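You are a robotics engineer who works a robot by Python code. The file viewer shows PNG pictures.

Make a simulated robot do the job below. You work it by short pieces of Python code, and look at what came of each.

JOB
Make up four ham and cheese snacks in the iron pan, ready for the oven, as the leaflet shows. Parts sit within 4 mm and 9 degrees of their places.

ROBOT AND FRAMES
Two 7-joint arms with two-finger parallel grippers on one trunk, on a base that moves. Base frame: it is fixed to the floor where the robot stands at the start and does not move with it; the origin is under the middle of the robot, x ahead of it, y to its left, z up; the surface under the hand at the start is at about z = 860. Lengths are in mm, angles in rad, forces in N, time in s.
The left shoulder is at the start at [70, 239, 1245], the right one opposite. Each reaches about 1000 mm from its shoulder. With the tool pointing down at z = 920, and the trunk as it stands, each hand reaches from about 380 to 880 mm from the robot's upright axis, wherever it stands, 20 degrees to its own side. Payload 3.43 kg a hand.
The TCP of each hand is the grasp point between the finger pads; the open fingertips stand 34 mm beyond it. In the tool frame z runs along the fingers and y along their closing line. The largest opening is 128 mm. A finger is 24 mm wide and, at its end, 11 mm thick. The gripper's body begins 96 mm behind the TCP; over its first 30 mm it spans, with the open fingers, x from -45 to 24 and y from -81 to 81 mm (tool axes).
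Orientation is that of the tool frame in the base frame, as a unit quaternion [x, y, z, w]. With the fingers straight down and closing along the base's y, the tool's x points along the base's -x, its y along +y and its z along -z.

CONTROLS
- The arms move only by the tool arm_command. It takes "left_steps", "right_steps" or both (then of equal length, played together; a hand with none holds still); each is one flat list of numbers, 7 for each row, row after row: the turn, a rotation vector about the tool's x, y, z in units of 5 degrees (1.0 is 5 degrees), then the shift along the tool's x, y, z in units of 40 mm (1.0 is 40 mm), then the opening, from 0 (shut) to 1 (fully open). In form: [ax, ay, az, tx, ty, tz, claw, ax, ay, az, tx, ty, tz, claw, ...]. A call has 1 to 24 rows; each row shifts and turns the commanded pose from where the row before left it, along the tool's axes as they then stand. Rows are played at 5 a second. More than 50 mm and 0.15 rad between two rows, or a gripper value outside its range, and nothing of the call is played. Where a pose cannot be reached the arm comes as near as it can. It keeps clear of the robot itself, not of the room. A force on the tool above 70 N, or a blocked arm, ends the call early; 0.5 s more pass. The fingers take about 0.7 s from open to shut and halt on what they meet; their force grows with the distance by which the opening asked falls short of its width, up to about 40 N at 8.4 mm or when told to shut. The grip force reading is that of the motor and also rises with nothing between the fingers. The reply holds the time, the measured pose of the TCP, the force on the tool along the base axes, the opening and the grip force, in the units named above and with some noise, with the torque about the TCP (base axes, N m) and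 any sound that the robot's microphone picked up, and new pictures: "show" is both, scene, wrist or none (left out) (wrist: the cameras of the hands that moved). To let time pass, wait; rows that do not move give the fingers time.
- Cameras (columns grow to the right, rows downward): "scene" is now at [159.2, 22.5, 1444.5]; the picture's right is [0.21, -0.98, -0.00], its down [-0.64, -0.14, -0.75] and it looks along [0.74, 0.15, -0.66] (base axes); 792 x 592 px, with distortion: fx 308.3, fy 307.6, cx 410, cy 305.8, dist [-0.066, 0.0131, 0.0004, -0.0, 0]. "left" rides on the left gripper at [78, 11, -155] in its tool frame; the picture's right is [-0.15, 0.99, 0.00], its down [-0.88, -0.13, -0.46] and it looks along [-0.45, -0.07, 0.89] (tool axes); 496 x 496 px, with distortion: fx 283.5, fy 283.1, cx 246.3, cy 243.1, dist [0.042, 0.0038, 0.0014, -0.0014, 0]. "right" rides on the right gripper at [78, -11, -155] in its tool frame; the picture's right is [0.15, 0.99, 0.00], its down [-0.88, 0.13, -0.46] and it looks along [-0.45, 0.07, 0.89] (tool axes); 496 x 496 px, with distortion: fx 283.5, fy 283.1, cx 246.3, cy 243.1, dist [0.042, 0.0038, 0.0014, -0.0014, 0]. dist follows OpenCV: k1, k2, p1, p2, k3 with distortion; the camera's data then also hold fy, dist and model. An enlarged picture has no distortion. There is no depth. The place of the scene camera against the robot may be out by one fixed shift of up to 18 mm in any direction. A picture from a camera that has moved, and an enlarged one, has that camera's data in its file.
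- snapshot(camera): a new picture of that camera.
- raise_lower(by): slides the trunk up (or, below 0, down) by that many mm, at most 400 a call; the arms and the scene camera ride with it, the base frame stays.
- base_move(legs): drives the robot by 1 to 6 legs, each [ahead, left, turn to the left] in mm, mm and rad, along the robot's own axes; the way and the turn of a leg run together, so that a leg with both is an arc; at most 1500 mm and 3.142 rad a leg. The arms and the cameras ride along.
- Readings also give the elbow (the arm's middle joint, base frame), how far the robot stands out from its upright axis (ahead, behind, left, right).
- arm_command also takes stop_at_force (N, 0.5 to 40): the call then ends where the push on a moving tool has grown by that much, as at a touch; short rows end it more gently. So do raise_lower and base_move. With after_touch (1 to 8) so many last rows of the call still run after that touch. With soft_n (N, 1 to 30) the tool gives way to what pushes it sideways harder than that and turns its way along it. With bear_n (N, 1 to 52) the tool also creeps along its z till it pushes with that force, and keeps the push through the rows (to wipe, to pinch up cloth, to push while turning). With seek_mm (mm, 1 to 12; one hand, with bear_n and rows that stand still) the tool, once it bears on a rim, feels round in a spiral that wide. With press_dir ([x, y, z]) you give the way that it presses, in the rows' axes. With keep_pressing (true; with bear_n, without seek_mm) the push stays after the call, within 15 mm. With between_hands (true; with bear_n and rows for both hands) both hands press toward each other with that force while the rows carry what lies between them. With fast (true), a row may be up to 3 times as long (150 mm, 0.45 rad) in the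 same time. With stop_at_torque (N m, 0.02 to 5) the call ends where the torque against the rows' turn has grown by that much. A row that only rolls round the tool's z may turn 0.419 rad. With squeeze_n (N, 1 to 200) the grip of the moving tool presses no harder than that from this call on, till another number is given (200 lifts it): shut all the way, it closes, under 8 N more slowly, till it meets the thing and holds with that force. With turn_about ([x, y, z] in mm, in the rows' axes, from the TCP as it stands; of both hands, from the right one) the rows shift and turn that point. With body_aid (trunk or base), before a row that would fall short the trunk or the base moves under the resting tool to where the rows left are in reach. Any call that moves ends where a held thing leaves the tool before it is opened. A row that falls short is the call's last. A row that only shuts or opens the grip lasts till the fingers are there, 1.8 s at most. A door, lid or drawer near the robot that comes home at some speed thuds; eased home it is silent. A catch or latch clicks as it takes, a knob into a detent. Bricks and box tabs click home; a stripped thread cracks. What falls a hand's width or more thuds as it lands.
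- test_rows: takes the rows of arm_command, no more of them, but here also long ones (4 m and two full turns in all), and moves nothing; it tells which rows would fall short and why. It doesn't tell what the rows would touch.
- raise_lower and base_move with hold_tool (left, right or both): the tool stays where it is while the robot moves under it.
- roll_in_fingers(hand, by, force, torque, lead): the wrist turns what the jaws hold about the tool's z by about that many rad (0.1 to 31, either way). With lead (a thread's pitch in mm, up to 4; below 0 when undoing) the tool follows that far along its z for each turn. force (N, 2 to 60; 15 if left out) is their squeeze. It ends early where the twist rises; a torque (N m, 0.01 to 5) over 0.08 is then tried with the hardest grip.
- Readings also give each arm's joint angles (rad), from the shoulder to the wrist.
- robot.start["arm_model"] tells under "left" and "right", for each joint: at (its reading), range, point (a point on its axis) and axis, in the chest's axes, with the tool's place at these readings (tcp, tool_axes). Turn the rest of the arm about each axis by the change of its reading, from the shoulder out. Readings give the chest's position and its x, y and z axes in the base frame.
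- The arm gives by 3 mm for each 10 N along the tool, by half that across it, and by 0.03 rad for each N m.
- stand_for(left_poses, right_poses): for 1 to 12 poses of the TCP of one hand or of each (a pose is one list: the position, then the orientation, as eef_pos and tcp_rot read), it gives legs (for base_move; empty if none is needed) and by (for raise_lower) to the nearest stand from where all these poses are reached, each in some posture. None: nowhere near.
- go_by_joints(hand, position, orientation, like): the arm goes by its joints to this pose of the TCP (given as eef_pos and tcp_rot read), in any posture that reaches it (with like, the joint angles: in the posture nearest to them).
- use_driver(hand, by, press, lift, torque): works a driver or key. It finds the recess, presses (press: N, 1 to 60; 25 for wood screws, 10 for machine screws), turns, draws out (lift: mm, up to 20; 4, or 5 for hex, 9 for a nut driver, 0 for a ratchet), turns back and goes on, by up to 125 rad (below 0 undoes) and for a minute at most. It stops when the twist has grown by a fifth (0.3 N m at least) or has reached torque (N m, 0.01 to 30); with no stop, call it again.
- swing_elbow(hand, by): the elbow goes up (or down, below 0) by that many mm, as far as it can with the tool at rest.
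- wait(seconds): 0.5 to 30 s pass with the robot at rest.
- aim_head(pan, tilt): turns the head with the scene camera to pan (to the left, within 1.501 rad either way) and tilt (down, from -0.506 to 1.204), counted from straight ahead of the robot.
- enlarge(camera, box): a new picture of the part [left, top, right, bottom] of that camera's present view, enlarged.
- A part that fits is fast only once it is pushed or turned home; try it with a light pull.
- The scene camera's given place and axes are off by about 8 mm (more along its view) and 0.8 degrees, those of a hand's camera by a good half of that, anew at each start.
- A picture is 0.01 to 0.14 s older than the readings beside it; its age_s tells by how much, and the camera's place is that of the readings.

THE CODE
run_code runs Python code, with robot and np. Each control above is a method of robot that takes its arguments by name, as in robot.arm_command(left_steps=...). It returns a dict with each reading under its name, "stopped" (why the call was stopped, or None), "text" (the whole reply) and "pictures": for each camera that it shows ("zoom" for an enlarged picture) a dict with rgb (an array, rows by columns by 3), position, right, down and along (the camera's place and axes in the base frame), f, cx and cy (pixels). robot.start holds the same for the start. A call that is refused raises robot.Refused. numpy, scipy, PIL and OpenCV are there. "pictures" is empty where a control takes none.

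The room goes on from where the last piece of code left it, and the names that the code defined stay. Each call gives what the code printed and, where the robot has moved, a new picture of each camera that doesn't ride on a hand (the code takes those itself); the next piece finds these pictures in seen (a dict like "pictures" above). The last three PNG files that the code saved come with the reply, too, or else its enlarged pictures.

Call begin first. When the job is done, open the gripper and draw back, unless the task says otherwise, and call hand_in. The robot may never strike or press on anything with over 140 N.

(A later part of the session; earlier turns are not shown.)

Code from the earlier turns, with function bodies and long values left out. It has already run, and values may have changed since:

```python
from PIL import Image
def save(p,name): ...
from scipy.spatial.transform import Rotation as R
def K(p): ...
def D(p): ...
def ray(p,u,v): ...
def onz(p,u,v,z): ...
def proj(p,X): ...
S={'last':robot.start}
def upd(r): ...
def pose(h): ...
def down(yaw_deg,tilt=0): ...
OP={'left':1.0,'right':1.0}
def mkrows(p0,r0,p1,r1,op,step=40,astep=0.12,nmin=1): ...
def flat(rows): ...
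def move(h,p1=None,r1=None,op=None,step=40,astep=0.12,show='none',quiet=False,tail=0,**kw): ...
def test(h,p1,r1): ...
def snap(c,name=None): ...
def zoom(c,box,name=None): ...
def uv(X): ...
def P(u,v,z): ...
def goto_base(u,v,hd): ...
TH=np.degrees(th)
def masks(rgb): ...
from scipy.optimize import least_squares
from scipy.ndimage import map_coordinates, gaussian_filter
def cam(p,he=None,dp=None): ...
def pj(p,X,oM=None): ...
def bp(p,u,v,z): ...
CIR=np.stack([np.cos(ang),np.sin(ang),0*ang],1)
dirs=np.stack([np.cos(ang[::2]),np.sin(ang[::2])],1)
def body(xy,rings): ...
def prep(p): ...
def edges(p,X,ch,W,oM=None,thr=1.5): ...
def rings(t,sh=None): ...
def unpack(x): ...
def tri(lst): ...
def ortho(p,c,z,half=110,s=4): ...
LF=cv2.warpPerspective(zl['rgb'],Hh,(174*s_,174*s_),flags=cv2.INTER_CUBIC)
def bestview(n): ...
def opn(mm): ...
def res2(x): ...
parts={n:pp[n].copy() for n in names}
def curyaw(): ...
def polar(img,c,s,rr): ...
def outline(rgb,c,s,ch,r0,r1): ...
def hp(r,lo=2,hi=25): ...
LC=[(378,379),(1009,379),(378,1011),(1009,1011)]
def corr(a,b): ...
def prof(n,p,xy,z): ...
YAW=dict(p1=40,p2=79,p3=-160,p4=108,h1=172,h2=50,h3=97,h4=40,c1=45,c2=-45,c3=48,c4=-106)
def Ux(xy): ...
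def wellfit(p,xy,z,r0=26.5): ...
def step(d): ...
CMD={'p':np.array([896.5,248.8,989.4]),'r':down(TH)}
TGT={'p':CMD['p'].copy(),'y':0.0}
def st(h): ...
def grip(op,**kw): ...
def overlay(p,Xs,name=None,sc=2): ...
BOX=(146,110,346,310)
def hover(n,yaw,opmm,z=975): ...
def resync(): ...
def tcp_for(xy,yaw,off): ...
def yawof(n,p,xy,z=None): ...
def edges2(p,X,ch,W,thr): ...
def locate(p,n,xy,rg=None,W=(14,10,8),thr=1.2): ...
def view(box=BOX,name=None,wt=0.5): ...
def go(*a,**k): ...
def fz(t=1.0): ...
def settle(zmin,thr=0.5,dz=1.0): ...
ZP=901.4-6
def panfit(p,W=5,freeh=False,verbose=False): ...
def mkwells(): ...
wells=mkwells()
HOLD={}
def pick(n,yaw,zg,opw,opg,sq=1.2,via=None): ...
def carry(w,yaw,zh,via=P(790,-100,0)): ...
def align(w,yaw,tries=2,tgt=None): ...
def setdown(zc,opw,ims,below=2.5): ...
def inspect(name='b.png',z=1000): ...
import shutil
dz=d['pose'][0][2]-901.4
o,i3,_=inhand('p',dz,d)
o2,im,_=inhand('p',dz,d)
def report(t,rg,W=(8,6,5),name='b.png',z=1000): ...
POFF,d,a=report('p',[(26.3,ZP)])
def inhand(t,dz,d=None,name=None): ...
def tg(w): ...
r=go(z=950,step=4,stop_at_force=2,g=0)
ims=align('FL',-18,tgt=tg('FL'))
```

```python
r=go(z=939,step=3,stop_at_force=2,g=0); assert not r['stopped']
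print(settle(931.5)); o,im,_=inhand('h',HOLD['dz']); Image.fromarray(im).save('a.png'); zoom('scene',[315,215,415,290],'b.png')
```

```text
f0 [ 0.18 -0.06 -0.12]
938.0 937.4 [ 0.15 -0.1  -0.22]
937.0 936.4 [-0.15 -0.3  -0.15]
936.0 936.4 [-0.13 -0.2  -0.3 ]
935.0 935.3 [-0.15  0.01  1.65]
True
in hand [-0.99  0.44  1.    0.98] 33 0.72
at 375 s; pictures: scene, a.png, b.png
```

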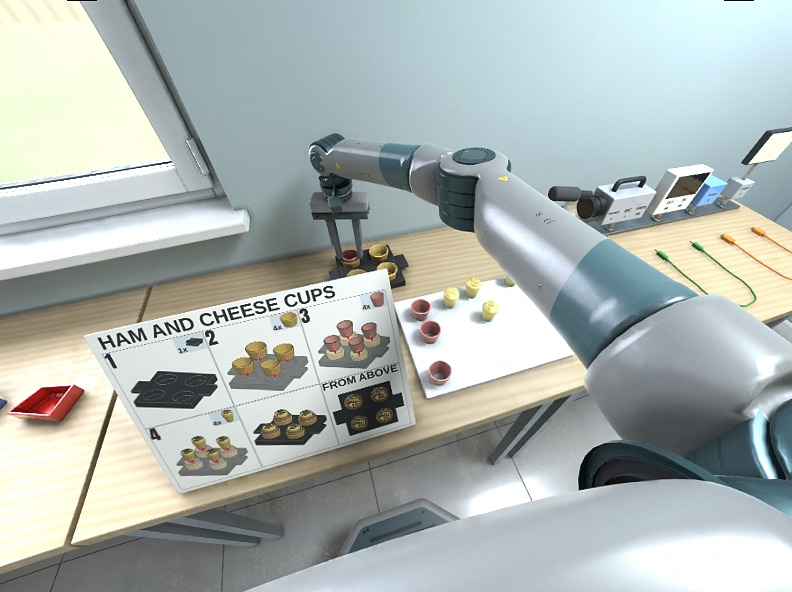

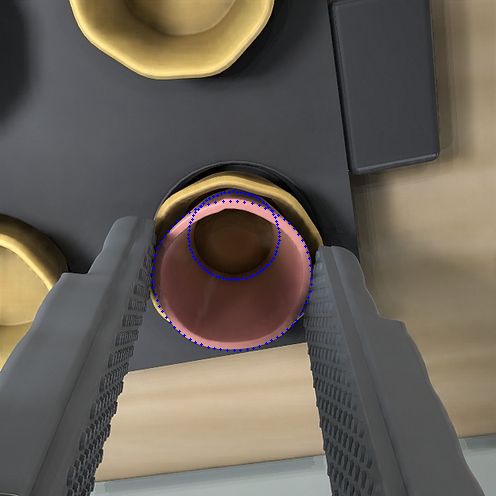

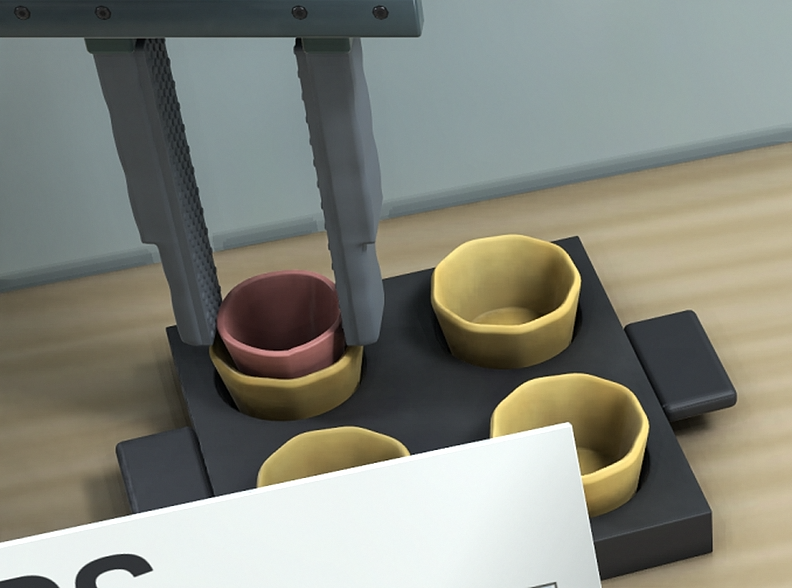

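```python
go(z=935.5,g=0); grip(opn(54)); go(z=957,step=5); go(z=1000,step=15)
go(P(790,-130,0),1000,-18); go(P(740,-130,0),1000,-270)
test('right',list(parts['h3'])+[936],down(TH-270))
pick('h3',-270,936,53,0.0,sq=1.0)
zoom('scene',[340,150,560,400],'b.png')
```

```text
t 376.8 pos [928.7 294.7 934.8] uv [966.3 124.6] ypr [-17.8   0.1   0.2] F [-0.7, 0.2, 0.3] open 53.6 gF 0.0 []
every row is in reach
h3 shift [0.2 1.1] 36 0.51
  low [-0.5  0.9] 36 1.04 to tcp [ 0.4 -0.4]
in hand [-0.3  -0.66  1.01  1.  ] 35 0.64
t 398.8 pos [722.  129.4 935.9] uv [733.5  -1.2] ypr [90.  -0.2 -0. ] F [0.3, -0.4, 2.6] open 44.4 gF 6.0 []
in hand [-0.44  0.33  1.    0.97] 35 0.64
in hand [-0.34  0.42  1.01  0.98] 36 0.55
t 401.1 pos [721.7 131.1 945.6] uv [733.5   0.5] ypr [90.   0.2  0. ] F [0.0, 0.1, -0.6] open 44.7 gF 3.9 []
at 403 s; pictures: scene, a.png, b.png
```

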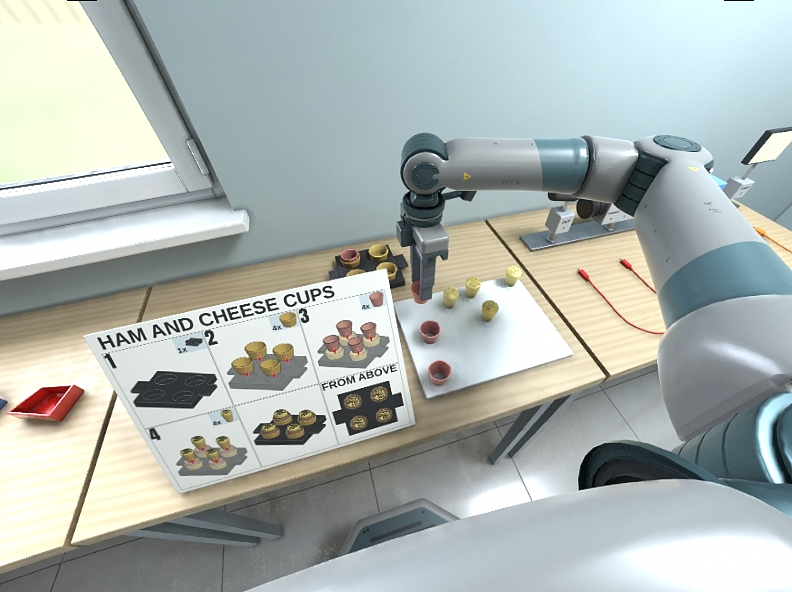

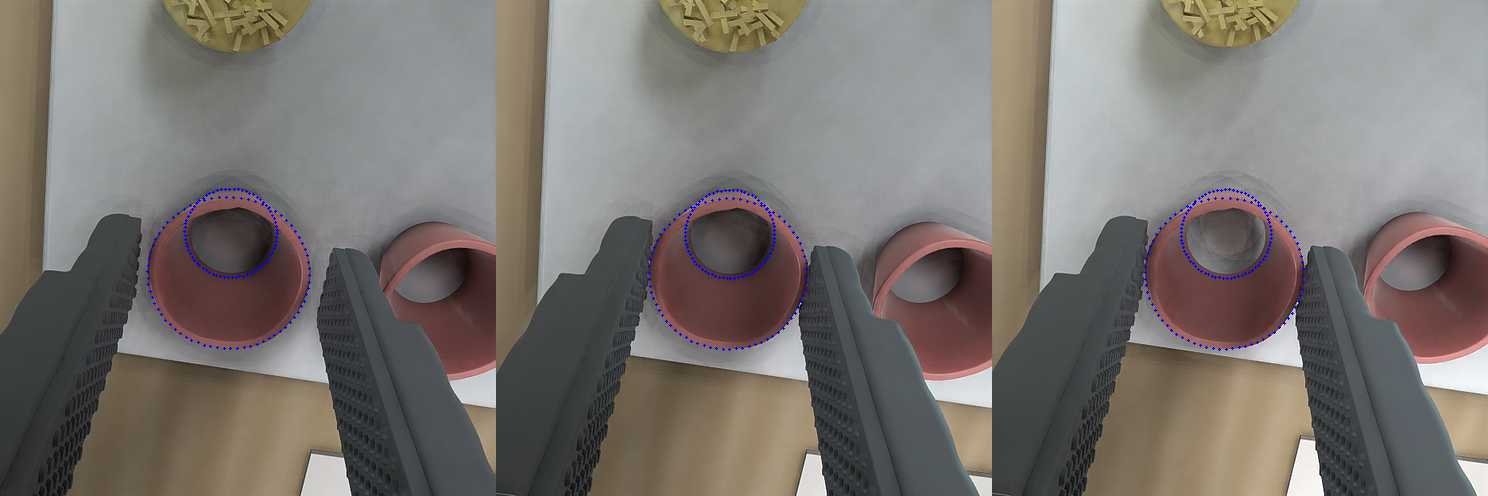

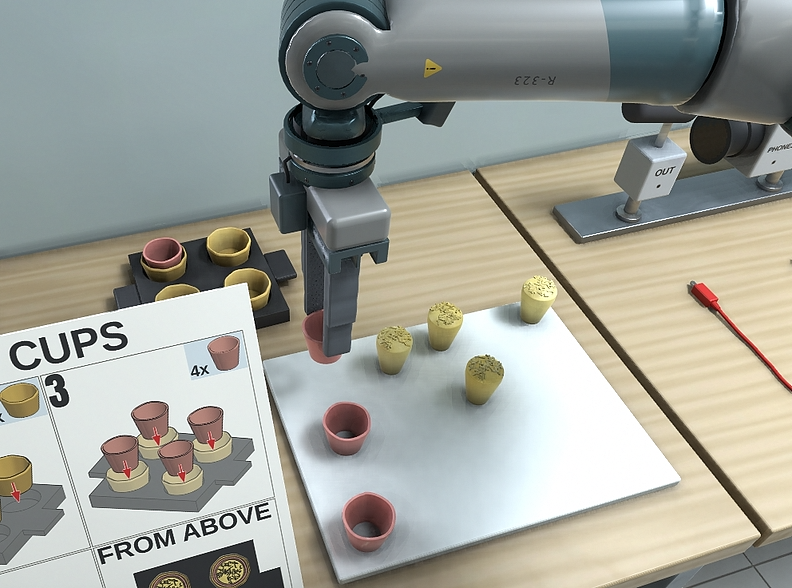

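```python
def putin(w,yaw,zh,zm,zc,opw,below=2.0):
    carry(w,yaw,zh); ims=align(w,yaw,tries=1,tgt=tg(w))
    r=go(z=zm,step=4,stop_at_force=2,g=0); assert not r['stopped']
    ims=align(w,yaw,tgt=tg(w)); setdown(zc,opw,ims,below)
go(P(780,-90,0),1000,step=20)
putin('FR',-5,974,950,935.5,54)
ZH=906.1-0.5
d,a=inspect(); ov=[]
for w in ['FL','FR']:
    b,k,e=locate(d['z'],'h',wells[w]+a[:2],rg=[(22.7,ZH)],W=(8,6,5)); print(w,(b-wells[w]-a[:2]).round(1),k,e,yawof('h',d['z'],b,ZH)[0]); ov.append((body(b,[(22.7,ZH)]),(0,0,255)))
overlay(d['z'],ov,'b.png')
```

```text
panfit [ 0.59 -0.98 -0.06  0.27] 80 [45. 35.] 0.15
in hand [-0.27  0.38  1.01  0.98] 36 0.53
  to go [-0.4 -2. ]
panfit [ 0.46 -1.01  0.02  0.15] 88 [54. 34.] 0.1
in hand [-0.25  0.41  1.01  0.98] 36 0.74
  to go [0.4 0.3]
panfit [ 0.38 -1.15  0.03  0.26] 45 [24. 21.] 0.1
in hand [-0.3   0.37  1.01  0.98] 34 0.64
  to go [0.3 0. ]
f0 [ 0.04 -0.06 -0.01]
937.0 936.3 [-0.11  0.04 -0.36]
936.0 936.9 [-0.09  0.24 -0.24]
935.0 935.7 [ 0.19 -0.37  0.86]
in hand [-0.82  0.48  1.    0.98] 35 0.95
t 433.9 pos [945.9 215.  934.7] uv [969.1  43.2] ypr [-5.   0.  -0.2] F [-0.9, -0.2, -0.6] open 53.7 gF 0.1 []
panfit [0.61 0.02 0.07 0.23] 115 [69. 46.] 0.11
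FL [-0.1 -0.9] 36 0.52 (145, np.float64(0.86))
FR [-0.8 -0.4] 36 0.54 (7, np.float64(0.79))
at 438 s; pictures: scene, a.png, b.png
```

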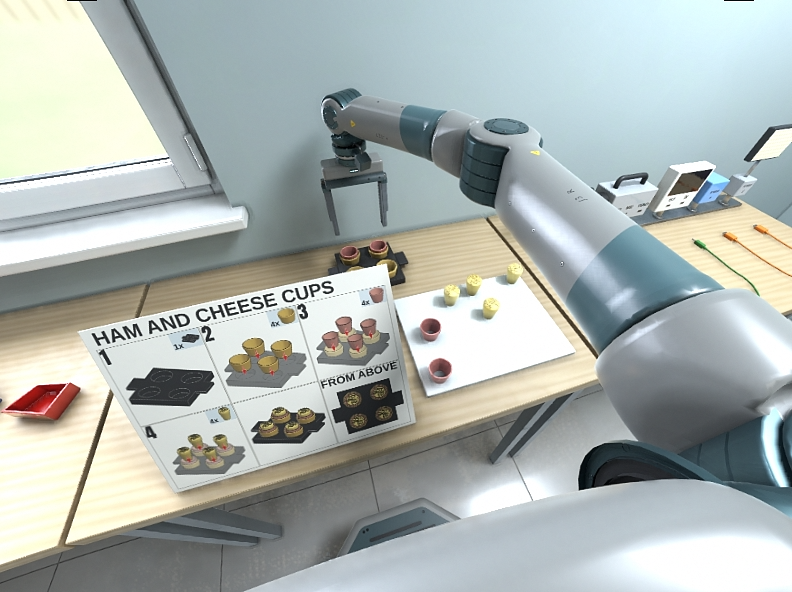

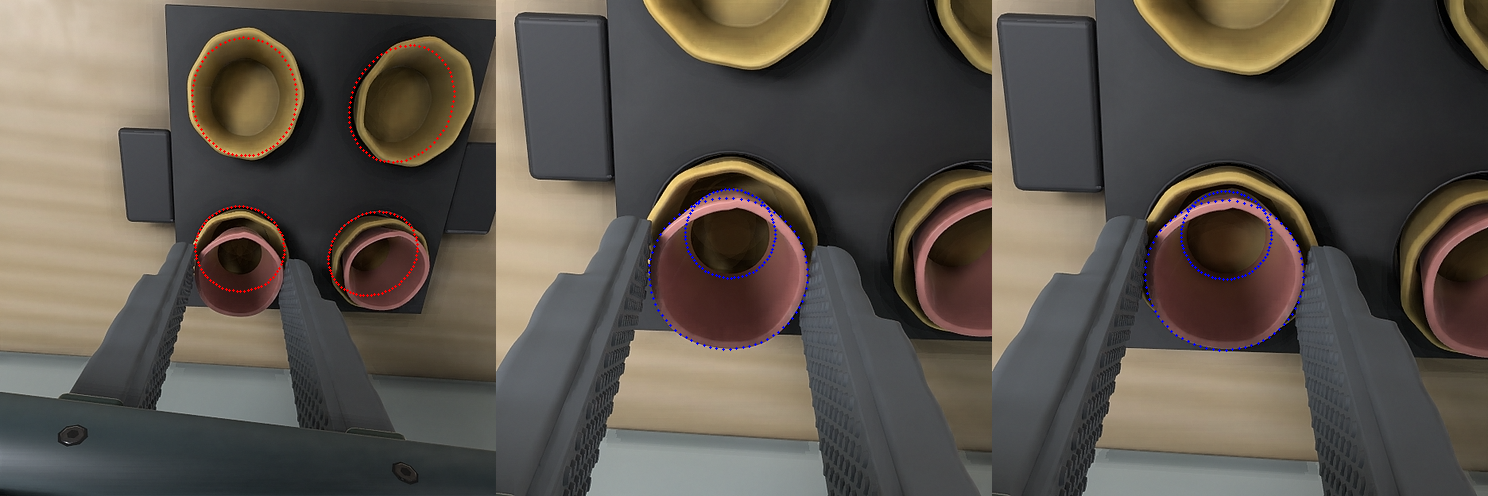

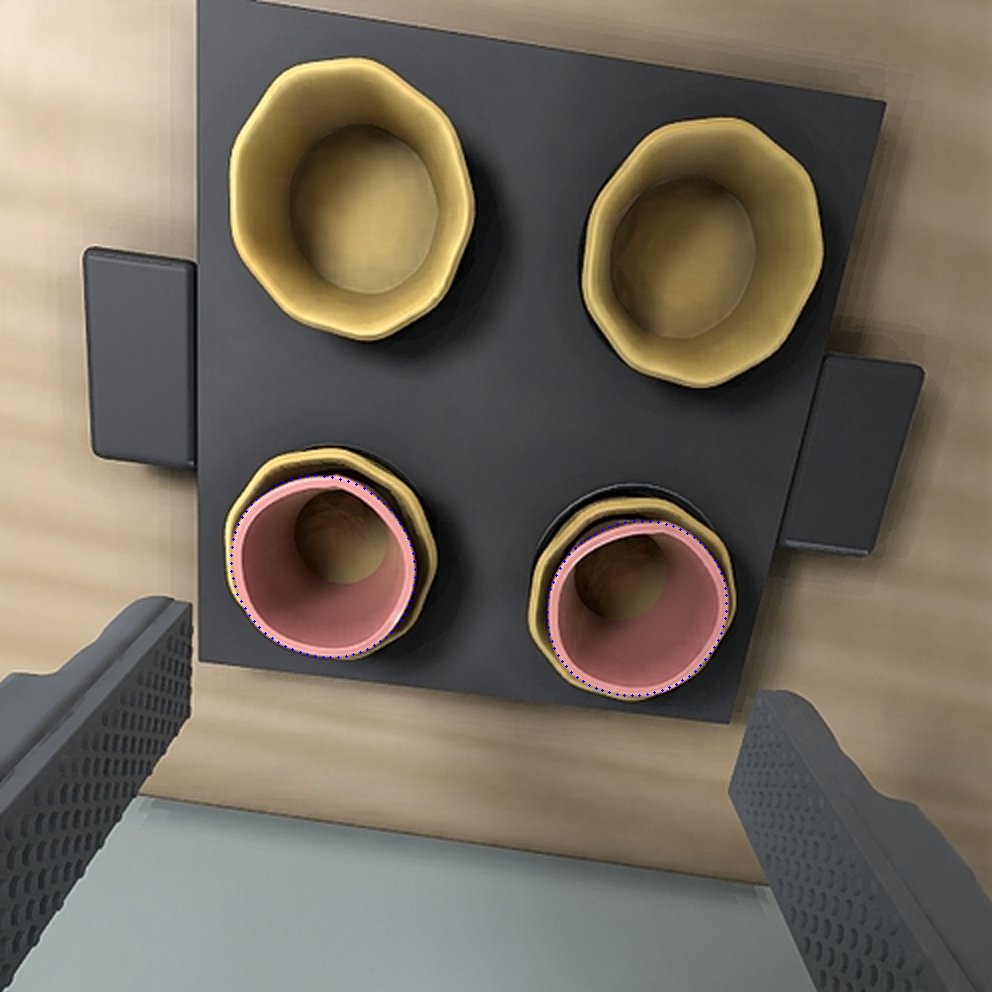

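```python
go(P(790,-130,0),1000,0); go(P(700,-130,0),1000,-278)
test('right',list(parts['h2'])+[936],down(TH-278))
pick('h2',-278,936,53,0.0,sq=1.0); shutil.copy('a.png','c.png')
zoom('scene',[340,150,560,400],'b.png')
go(P(740,-90,0),1000,step=20)
putin('NL',34,974,950,935.5,54)
```

```text
every row is in reach
t 454.1 pos [657.8 119.1 982.6] uv [668.5   0.1] ypr [82.3 -0.1  0.2] F [-0.5, 0.1, -0.6] open 52.4 gF 0.0 []
time: 454.1
left_eef_pos: [442.3, 696.6, 1301.4]
left_tcp_rot: [-0.088, 0.996, 0.0, 0.0]
left_contact_force: [-0.3, 0.2, 0.1]
left_ft_torque: [-0.02, -0.02, 0.01]
left_opening: 128.0
left_gripper_force: 0.1
left_joint angles: [2.569, 1.244, -1.847, 2.047, 2.183, -2.009, 0.899]
left_elbow: [198.2, 871.5, 1381.1]
right_eef_pos: [657.8, 119.1, 982.6]
right_tcp_rot: [0.723, -0.691, -0.002, 0.001]
right_contact_force: [-0.5, 0.1, -0.6]
right_ft_torque: [0.04, 0.0, -0.01]
right_opening: 52.4
right_gripper_force: 0.0
right_joint angles: [2.231, 0.433, -2.559, 2.176, -1.325, 0.73, 3.026]
right_elbow: [607.1, -112.8, 1465.3]
right hand out of reach, approached as far as the arm can: row 3 (row 3: joint 3, 7 at its end (1 is at the shoulder); short by 10.0 mm and 0.0 rad)
right joints allow a turn about the tool's z of: [0.0, -6.109]
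trunk travel left (down, up): [-722.0, 218.0]
robot x, y, heading: [143.3, 215.6, 0.167]
stands out: [558.0, 299.0, 715.0, 483.0]
chest position: [148.2, 217.4, 1241.5]
chest axes: [[0.9847, 0.1743, -0.0032], [-0.1744, 0.9847, -0.0011], [0.0029, 0.0017, 1.0]]
head pan, tilt: [-0.298, 0.85]
Traceback (most recent call last):
  File "code52", line 4, in <module>
    pick('h2',-278,936,53,0.0,sq=1.0); shutil.copy('a.png','c.png')
    ~~~~^^^^^^^^^^^^^^^^^^^^^^^^^^^^^
  File "code41", line 12, in pick
    go(parts[n],1000,yaw,op=opn(opw),step=30); go(z=ztip+30,step=12)
                                               ~~^^^^^^^^^^^^^^^^^^^
  File "code36", line 12, in go
    k.setdefault('g',0.15); return _go(*a,**k)
                                   ~~~^^^^^^^^
  File "code25", line 28, in go
    st('right'); print(r['text']); raise RuntimeError('short')
                                   ^^^^^^^^^^^^^^^^^^^^^^^^^^^
RuntimeError: short
at 454 s; pictures: scene
```

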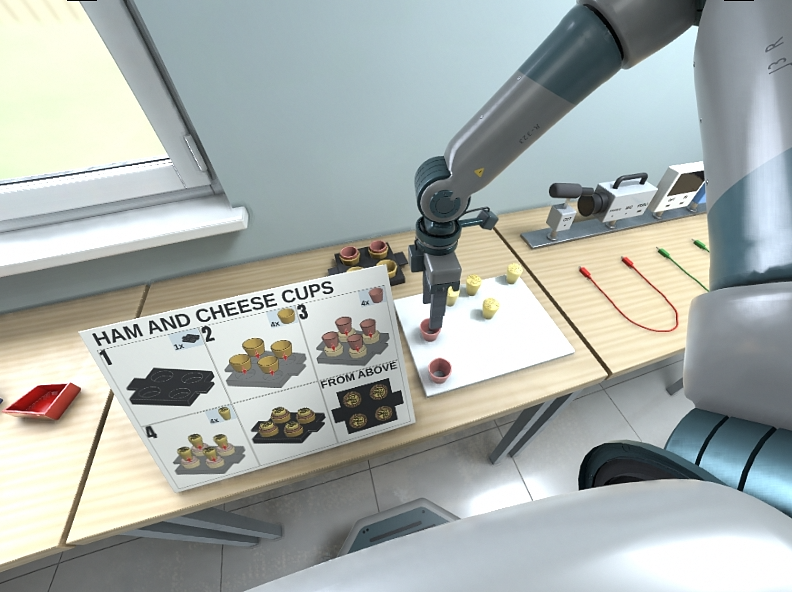

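```python
resync(); TGT['y']=-277.7
go(z=1010,yaw=-270,step=10); go(P(720,-120,0),1010,-250,step=20); go(yaw=0); st('right'); print(S['last']['right_elbow'])
r=upd(robot.swing_elbow(hand='right',by=float(1260-S['last']['right_elbow'][2]))); print(r['right_elbow'],r['right_joint angles']); st('right')
go(P(668,-60,0),1000,45); print([l for l in S['last']['text'].split('\n') if 'allow' in l],S['last']['right_joint angles'],uv(S['last']['right_elbow']))
for y in (65,70,75): test('right',list(parts['h2'])+[1000],down(TH+y))
```

```text
t 465.1 pos [ 730.1    8.8 1008.4] uv [ 720.  -121.3] ypr [0.1 0.  0. ] F [-0.8, -0.2, 0.4] open 53.5 gF 0.0 []
[571.8, -288.0, 1314.4]
[574.2, -293.9, 1265.2] [1.684, 0.976, -1.695, 2.009, -1.527, 1.515, -2.117]
t 466.3 pos [ 730.1    9.2 1008.6] uv [ 720.1 -120.9] ypr [0.1 0.  0. ] F [0.5, -0.5, -0.3] open 53.5 gF 0.1 []
["right joints allow a turn about the tool's z of: [5.585, -0.349]"] [1.688, 0.906, -1.719, 2.199, -1.552, 1.487, -2.646] [ 537.037 -372.062 1265.   ]
every row is in reach
every row is in reach
every row is in reach
at 468 s; pictures: scene
```

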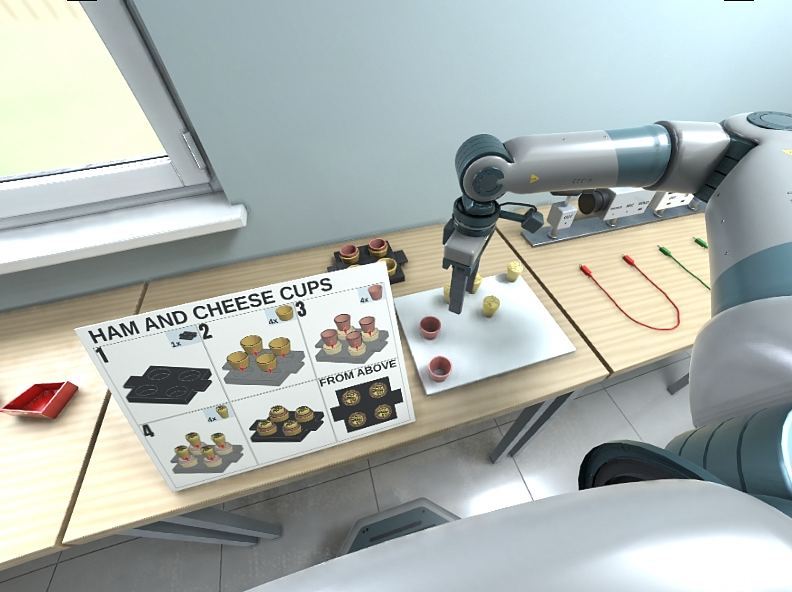

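```python
def curyaw():
    y=(pose('right')[1]*R.from_quat([0,1,0,0]).inv()).as_euler('ZYX',degrees=True)[0]-TH
    return (y-TGT['y']+180)%360-180+TGT['y']
def _go(xy=None,z=None,yaw=None,op=None,step=40,astep=8,quiet=True,g=0.35,tail=0,**kw):
    p0,r0=CMD['p'].copy(),CMD['r']; y0=TGT['y']; p1=TGT['p'].copy()
    if xy is not None: p1[:2]=xy[:2]
    if z is not None: p1[2]=z
    y1=y0 if yaw is None else yaw
    assert -272<y1<82
    if op is not None: OP['right']=op
    n=int(max(1,np.ceil(np.linalg.norm(p1-p0)/step),np.ceil(abs(y1-y0)/astep)))
    rows=[];pc_,rc=p0,r0
    for i in range(1,n+1):
        pn=p0+(p1-p0)*i/n; rn=down(TH+y0+(y1-y0)*i/n)
        rows.append(list((rc.inv()*rn).as_rotvec()/np.radians(5))+list(rc.inv().apply(pn-pc_)/40)+[OP['right']]); pc_,rc=pn,rn
    rows+=[[0]*6+[OP['right']]]*tail
    for i in range(0,len(rows),24):
        r=upd(robot.arm_command(right_steps=flat(rows[i:i+24]),show='none',**kw))
        if r['stopped']:
            pm,rm=pose('right'); d=(p1-p0)/max(1e-6,np.linalg.norm(p1-p0))
            CMD['p']=p0+d*((pm-p0)@d); CMD['r']=rm if abs(y1-y0)>1 else rc; TGT['p']=CMD['p'].copy(); TGT['y']=curyaw() if abs(y1-y0)>1 else y1
            print('STOP',r['stopped'][:90]); st('right')
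            if 'stop_at_force' not in kw: raise RuntimeError('stopped')
            return r
    pm,rm=pose('right'); TGT['p']=p1; TGT['y']=y1
    CMD['p']=p1+g*(pm-p1); CMD['r']=rc*R.from_rotvec(g*(rc.inv()*rm).as_rotvec())
    if np.linalg.norm(pm-p1)>6 or (rc.inv()*rm).magnitude()>0.04 or 'out of reach' in r['text']:
        st('right'); print(r['text']); raise RuntimeError('short')
    if not quiet: st('right'); print('   err',(pm-p1).round(1))
    return r
go(P(668,-40,0),1000,64); go(parts['h2'],1000,69,step=10); print(S['last']['right_joint angles'],S['last']['right_elbow'])
zoom('scene',[340,150,560,400],'b.png')
pick('h2',69,936,53,0.0,sq=1.0)
```

```text
[1.648, 0.757, -1.71, 2.182, -1.574, 1.466, -2.927] [632.3, -213.8, 1268.7]
h2 shift [-0.1  0.4] 36 0.56
  low [0.3 0.4] 36 0.59 to tcp [ 0.  -0.4]
in hand [-0.27 -0.21  1.01  1.  ] 36 0.53
t 478.7 pos [656.7 121.2 935.3] uv [667.8   2.3] ypr [68.9  0.1  0.2] F [-1.5, -1.0, 2.4] open 44.8 gF 2.1 []
in hand [-0.28  0.4   1.01  0.98] 36 0.52
in hand [-0.26  0.38  1.01  0.98] 36 0.5
t 480.9 pos [656.9 120.2 945.9] uv [667.8   1.3] ypr [69.   0.2  0.1] F [0.2, 0.0, -0.3] open 44.8 gF 2.2 []
at 482 s; pictures: scene, b.png, a.png
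```

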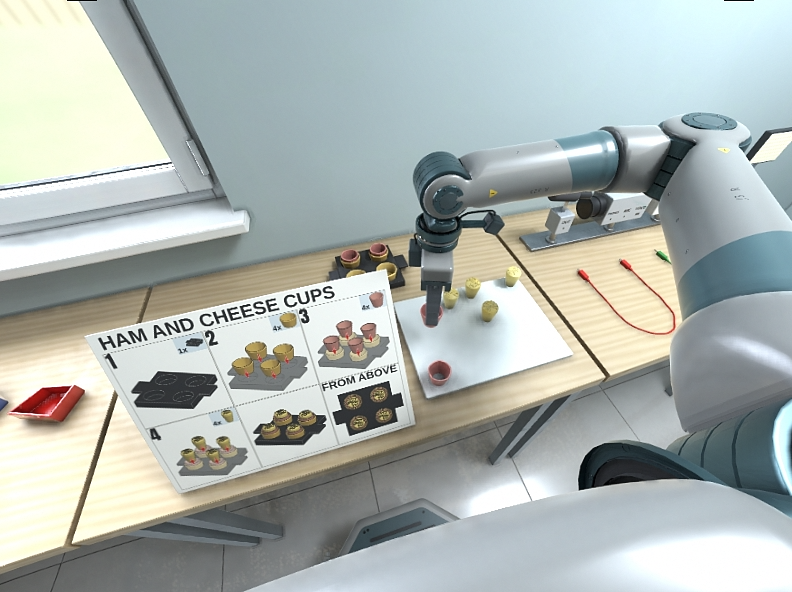

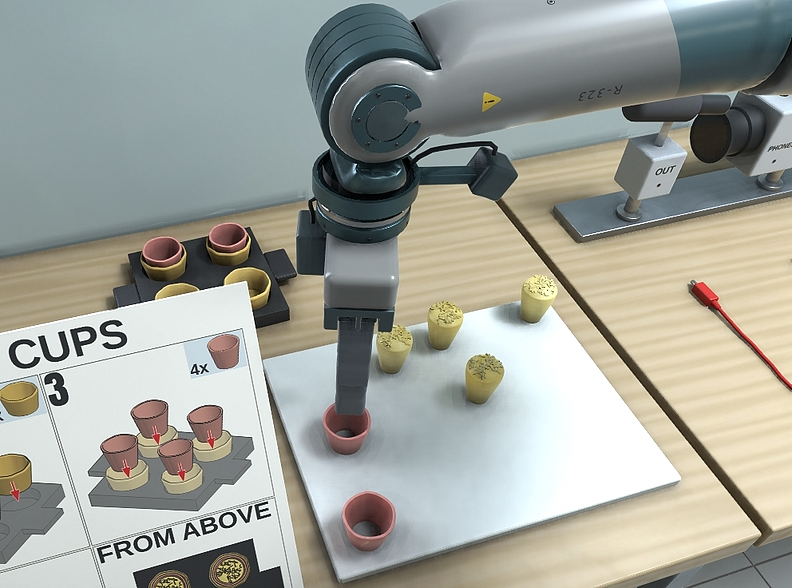

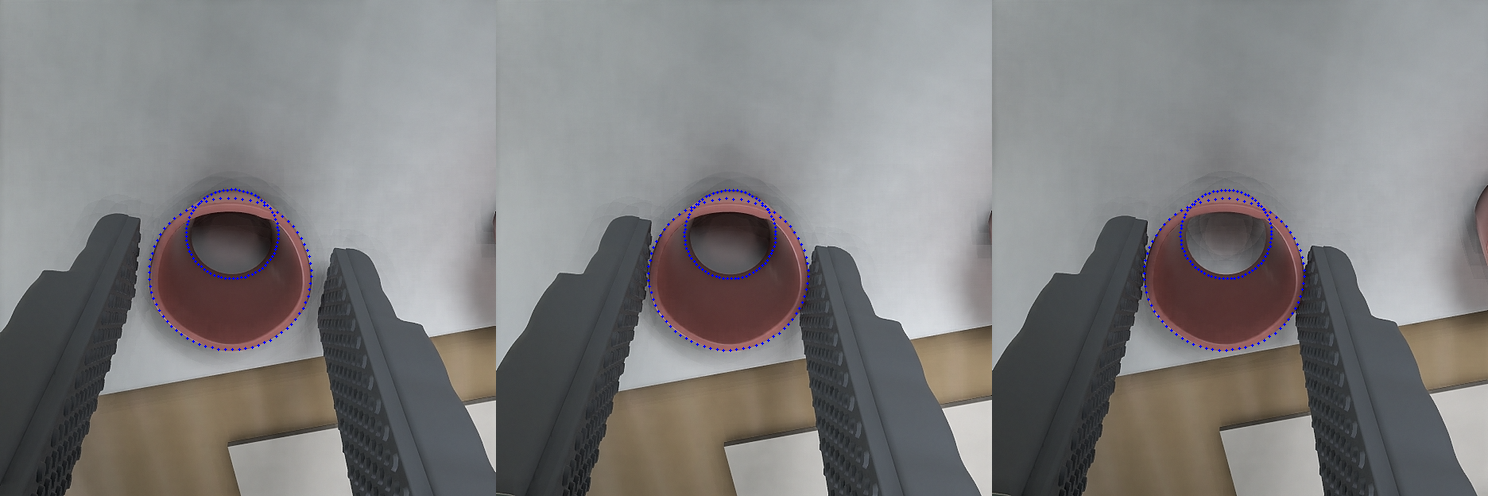

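```python
go(P(700,-50,0),1000,52,step=15)
putin('NL',21,974,950,935.5,54)
go(P(790,-100,0),1000,21); go(P(600,-70,0),1000,60)
print(S['last']['right_joint angles'])
test('right',list(parts['h1'])+[1000],down(TH+76)); test('right',list(parts['h1'])+[936],down(TH+76))
```

```text
panfit [0.06 0.03 0.   0.03] 101 [57. 44.] 0.09
in hand [-0.21  0.35  1.01  0.98] 36 0.5
  to go [-0.  -1.1]
panfit [-0.47 -0.75 -0.03  0.03] 96 [58. 38.] 0.07
in hand [-0.23  0.35  1.01  0.98] 36 0.55
  to go [-0.6  0.2]
panfit [ 0.62 -0.33  0.03 -0.  ] 83 [53. 30.] 0.06
in hand [-0.59  0.44  1.    0.98] 36 0.56
  to go [-0.2 -0.6]
f0 [ 0.1   0.08 -0.46]
937.0 936.9 [-0.08 -0.24 -0.17]
936.0 937.0 [-0.19 -0.12 -0.43]
935.0 934.8 [0.16 0.13 0.82]
in hand [-0.38  0.44  1.    0.98] 31 0.64
t 504.8 pos [850.  275.9 934.7] uv [885.5 120.2] ypr [21.  -0.1 -0. ] F [0.3, 0.2, -0.3] open 53.9 gF 0.1 []
[1.637, 1.0, -1.688, 2.4, -1.593, 1.501, -2.796]
every row is in reach
every row is in reach
at 511 s; pictures: scene, a.png
```

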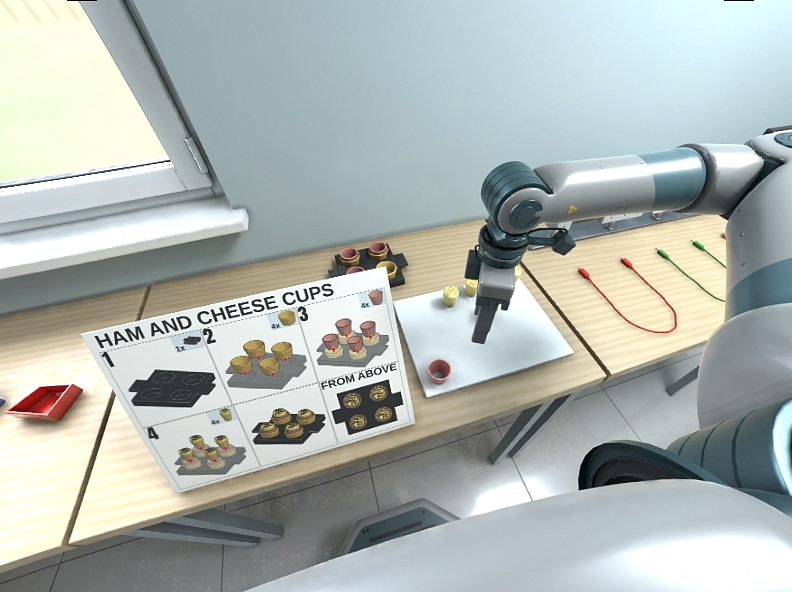

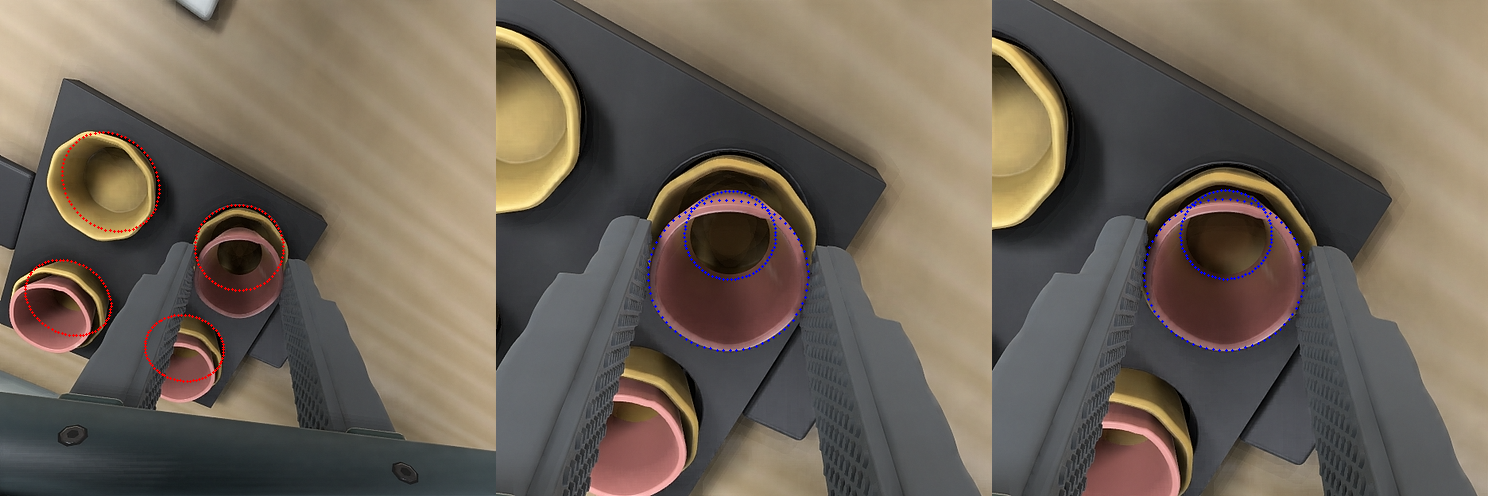

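```python
go(P(575,-20,0),1000,70,step=15); go(parts['h1'],1000,76,step=10); print(S['last']['right_joint angles'])
pick('h1',76,936,54,0.0,sq=1.0); shutil.copy('a.png','c.png')
go(P(610,-70,0),1000,60,step=15)
putin('NR',-94,974,950,935.5,54)
HOFF,d,a=report('h',[(22.7,ZH)])
```

```text
[1.623, 0.74, -1.667, 2.473, -1.595, 1.504, -2.738]
h1 shift [-0.5  0.5] 36 0.53
  low [0.  0.4] 36 0.6 to tcp [ 0.4 -0.3]
in hand [0.26 0.11 1.   1.  ] 36 0.95
t 522.4 pos [555.7 118.4 935.4] uv [567.9  17.6] ypr [75.9 -0.2  0.1] F [-0.4, -0.1, -0.3] open 45.0 gF 4.3 []
in hand [0.19 0.12 1.01 0.98] 36 1.0
in hand [0.2  0.12 1.01 0.98] 36 0.99
t 524.6 pos [556.  118.6 945.8] uv [568.2  17.7] ypr [75.9 -0.2  0.1] F [-0.1, 0.4, -0.3] open 45.0 gF 4.0 []
panfit [ 0.19 -1.05  0.03  0.07] 88 [68. 20.] 0.13
in hand [0.2  0.2  1.01 0.98] 36 0.96
  to go [ 0.3 -1.5]
panfit [ 0.82 -1.63  0.14  0.16] 78 [65. 13.] 0.14
in hand [0.22 0.18 1.01 0.98] 36 1.0
  to go [ 0.2 -0.4]
panfit [-0.14 -1.04 -0.02  0.17] 70 [56. 14.] 0.14
in hand [-0.19  0.27  1.    0.98] 32 0.77
  to go [-0.3 -0.1]
f0 [ 0.11  0.16 -0.32]
937.0 937.5 [ 0.09  0.14 -0.09]
936.0 936.2 [-0.05  0.08 -0.07]
935.0 934.0 [0.1  0.13 0.21]
in hand [-0.09  0.21  1.    0.98] 30 0.76
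t 553.2 pos [868.2 199.9 936. ] uv [889.9  42.1] ypr [-93.8   0.2   0.1] F [0.1, -0.7, 0.0] open 54.2 gF 0.2 []
panfit [ 0.13 -1.03 -0.02  0.14] 119 [73. 46.] 0.06
FL [-0.  -0.8] 36 0.49 (146, np.float64(0.87))
FR [-0.9 -0.3] 36 0.51 (5, np.float64(0.78))
NL [-0.  -0.3] 36 0.5 (3, np.float64(0.88))
NR [-0.4  1.1] 36 0.51 (4, np.float64(0.93))
at 559 s; pictures: scene, c.png, a.png, b.png
```

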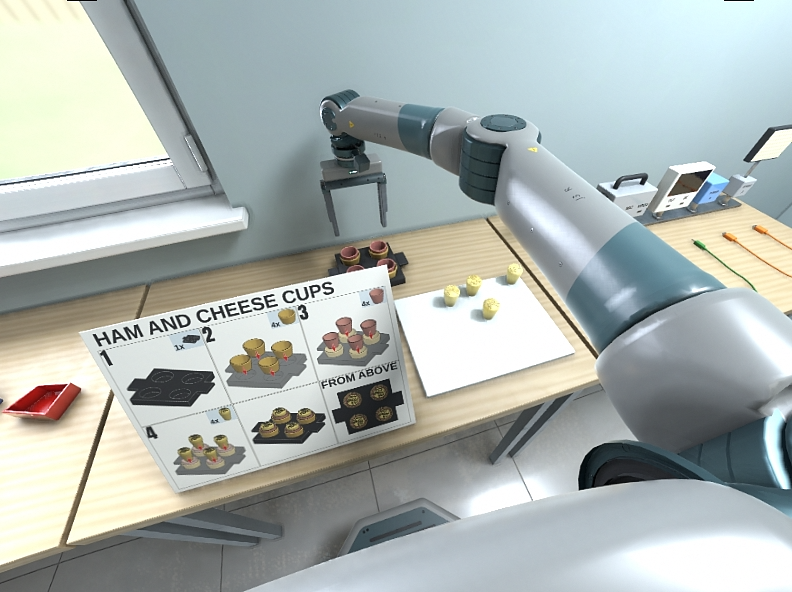

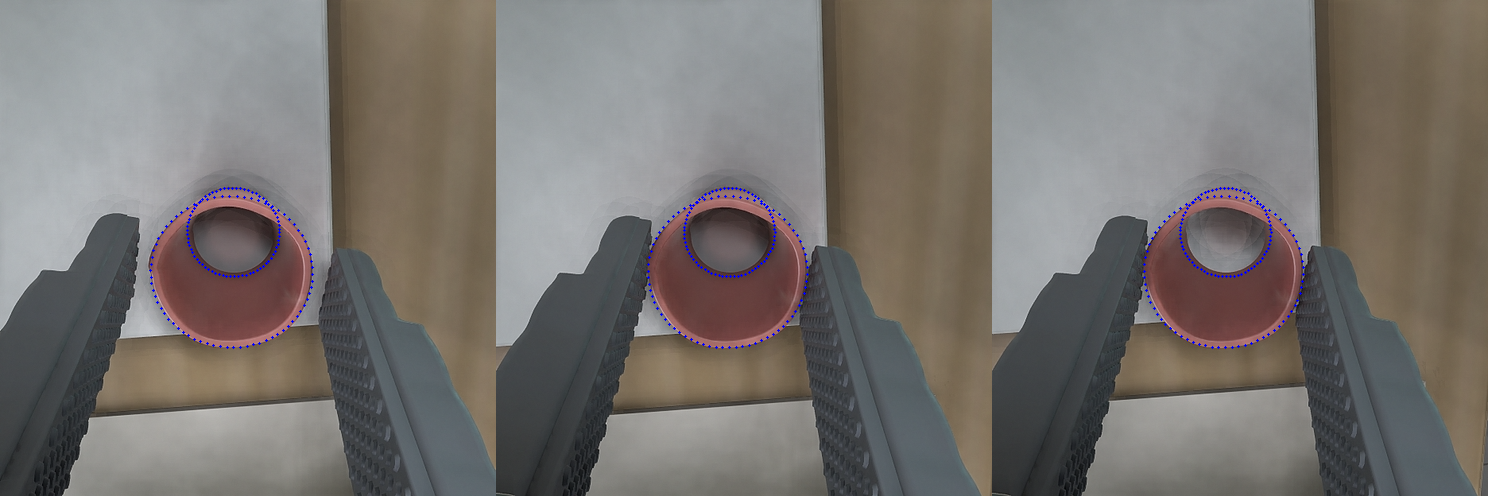

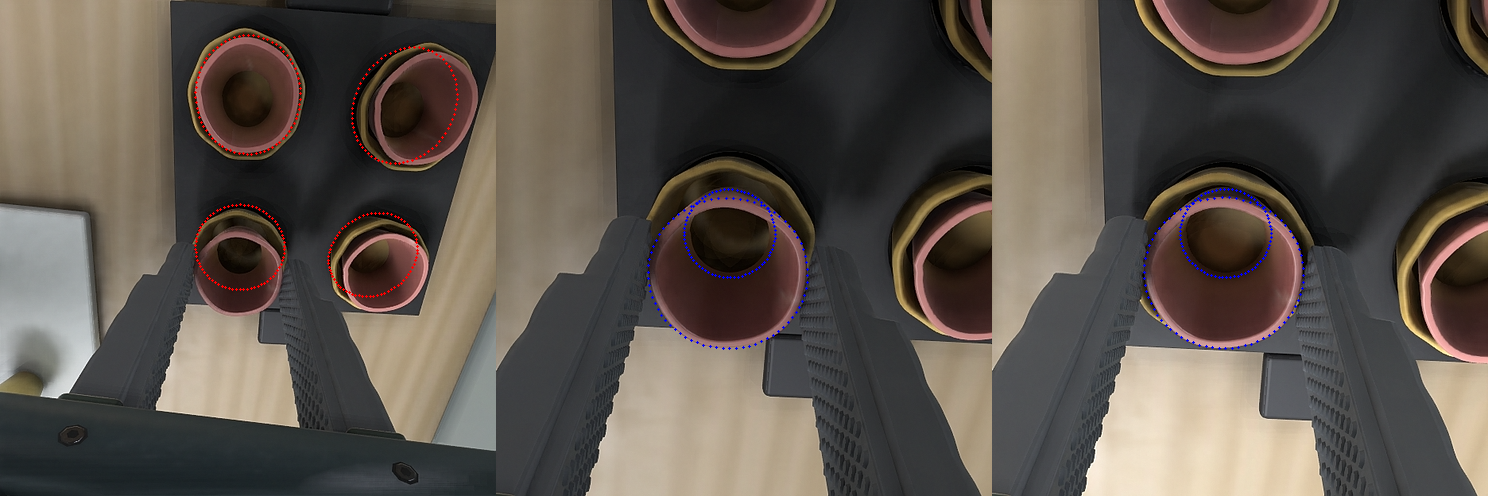

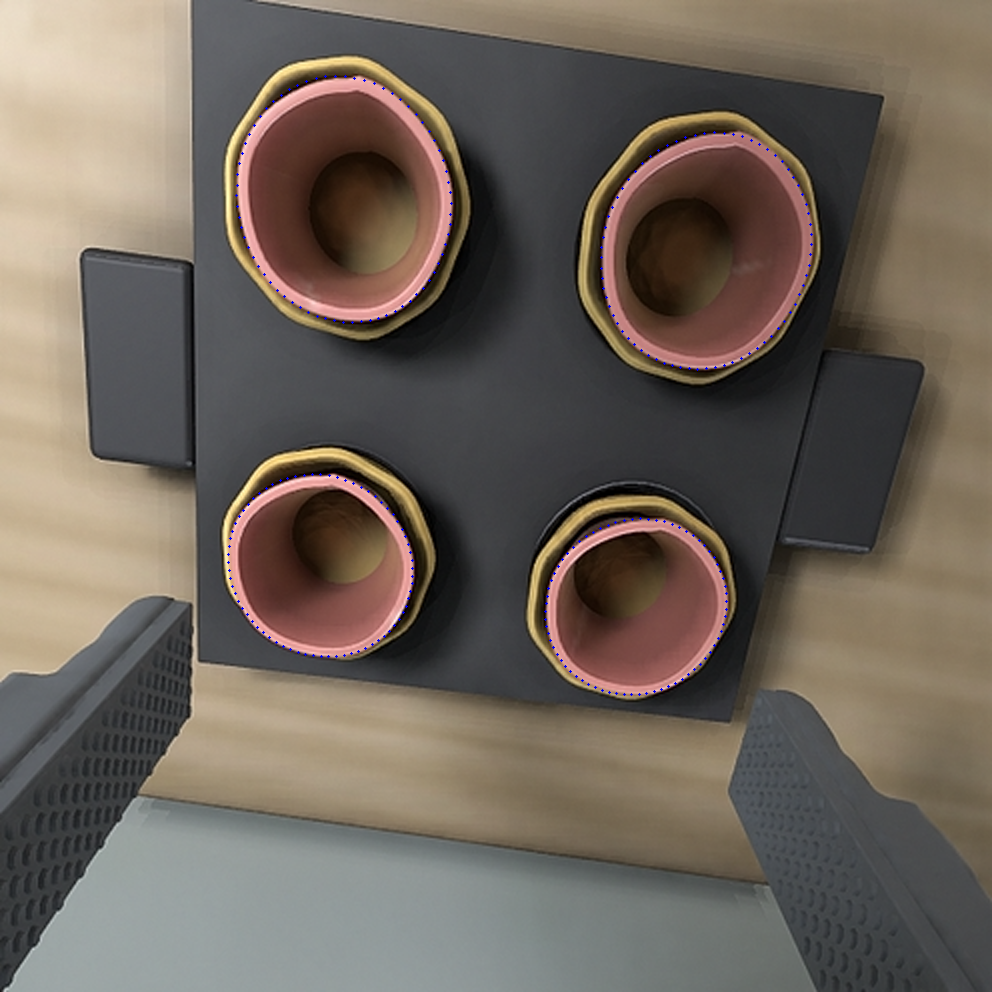

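```python
go(P(800,-60,0),1010,0)
CV={}
for n,(u,v) in dict(c1=(815,-85),c2=(830,-145),c4=(835,-250),c3=(752,-150)).items():
    go(P(u,v,0),1000,0); d=view((196,40,316,160)); b,k,e=locate(d['z'],'c',parts[n],W=(20,12,8),thr=.8); print(n,(b-parts[n]).round(1),k,e)
    CV[n]=ortho(d['z'],b,917,20,8)
go(P(640,-150,0),1000,0)
d=view((146,190,346,390)); 
overlay(d['z'],[(body(parts[n],rings('c')),(0,0,255)) for n in ['c1','c2','c3']],'b.png')
lf=np.mean([LF[c[1]-160:c[1]+160,c[0]-160:c[0]+160] for c in LC],0).astype(np.uint8)
rr=np.arange(3,17,.25)
def tex(im):
    g=im.astype(float).mean(2); g=np.hypot(*np.gradient(gaussian_filter(g,1.2)))/gaussian_filter(g,20); return gaussian_filter(np.clip(g,0,np.percentile(g,90)),4)
def nrm(a): a=a-a.mean(1,keepdims=True); return a/a.std()
Lc=nrm(polar(gaussian_filter(-lf.astype(float).mean(2),4),(159.5,159.5),8,rr))
def cyaw(im):
    A=nrm(polar(tex(im),(159.5,159.5),8,rr)); c=np.array([(np.roll(Lc,k,1)*A*rr[:,None]).sum()/rr.sum()/360 for k in range(360)]); k=int(c.argmax()); return (k+180)%360-180,round(float(c.max()),2)
ims=[lf]
for n in ['c1','c2','c3','c4']:
    y,s=cyaw(CV[n]); print(n,y,s,YAW[n]); ims.append(np.array(Image.fromarray(CV[n]).rotate(-y,Image.BICUBIC)))
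Image.fromarray(np.hstack(ims)).save('a.png')
go(P(640,-300,0),1050,0); zoom('scene',[430,250,540,332],'c.png')
```

```text
c1 [0.6 1.2] 36 0.51
c2 [0.8 0.9] 36 0.56
c4 [0.9 0.8] 36 0.75
c3 [0.3 0.3] 36 0.52
c1 40 0.76 45
c2 -46 0.79 -45
c3 48 0.76 48
c4 -105 0.73 -106
at 571 s; pictures: scene, b.png, a.png, c.png
```

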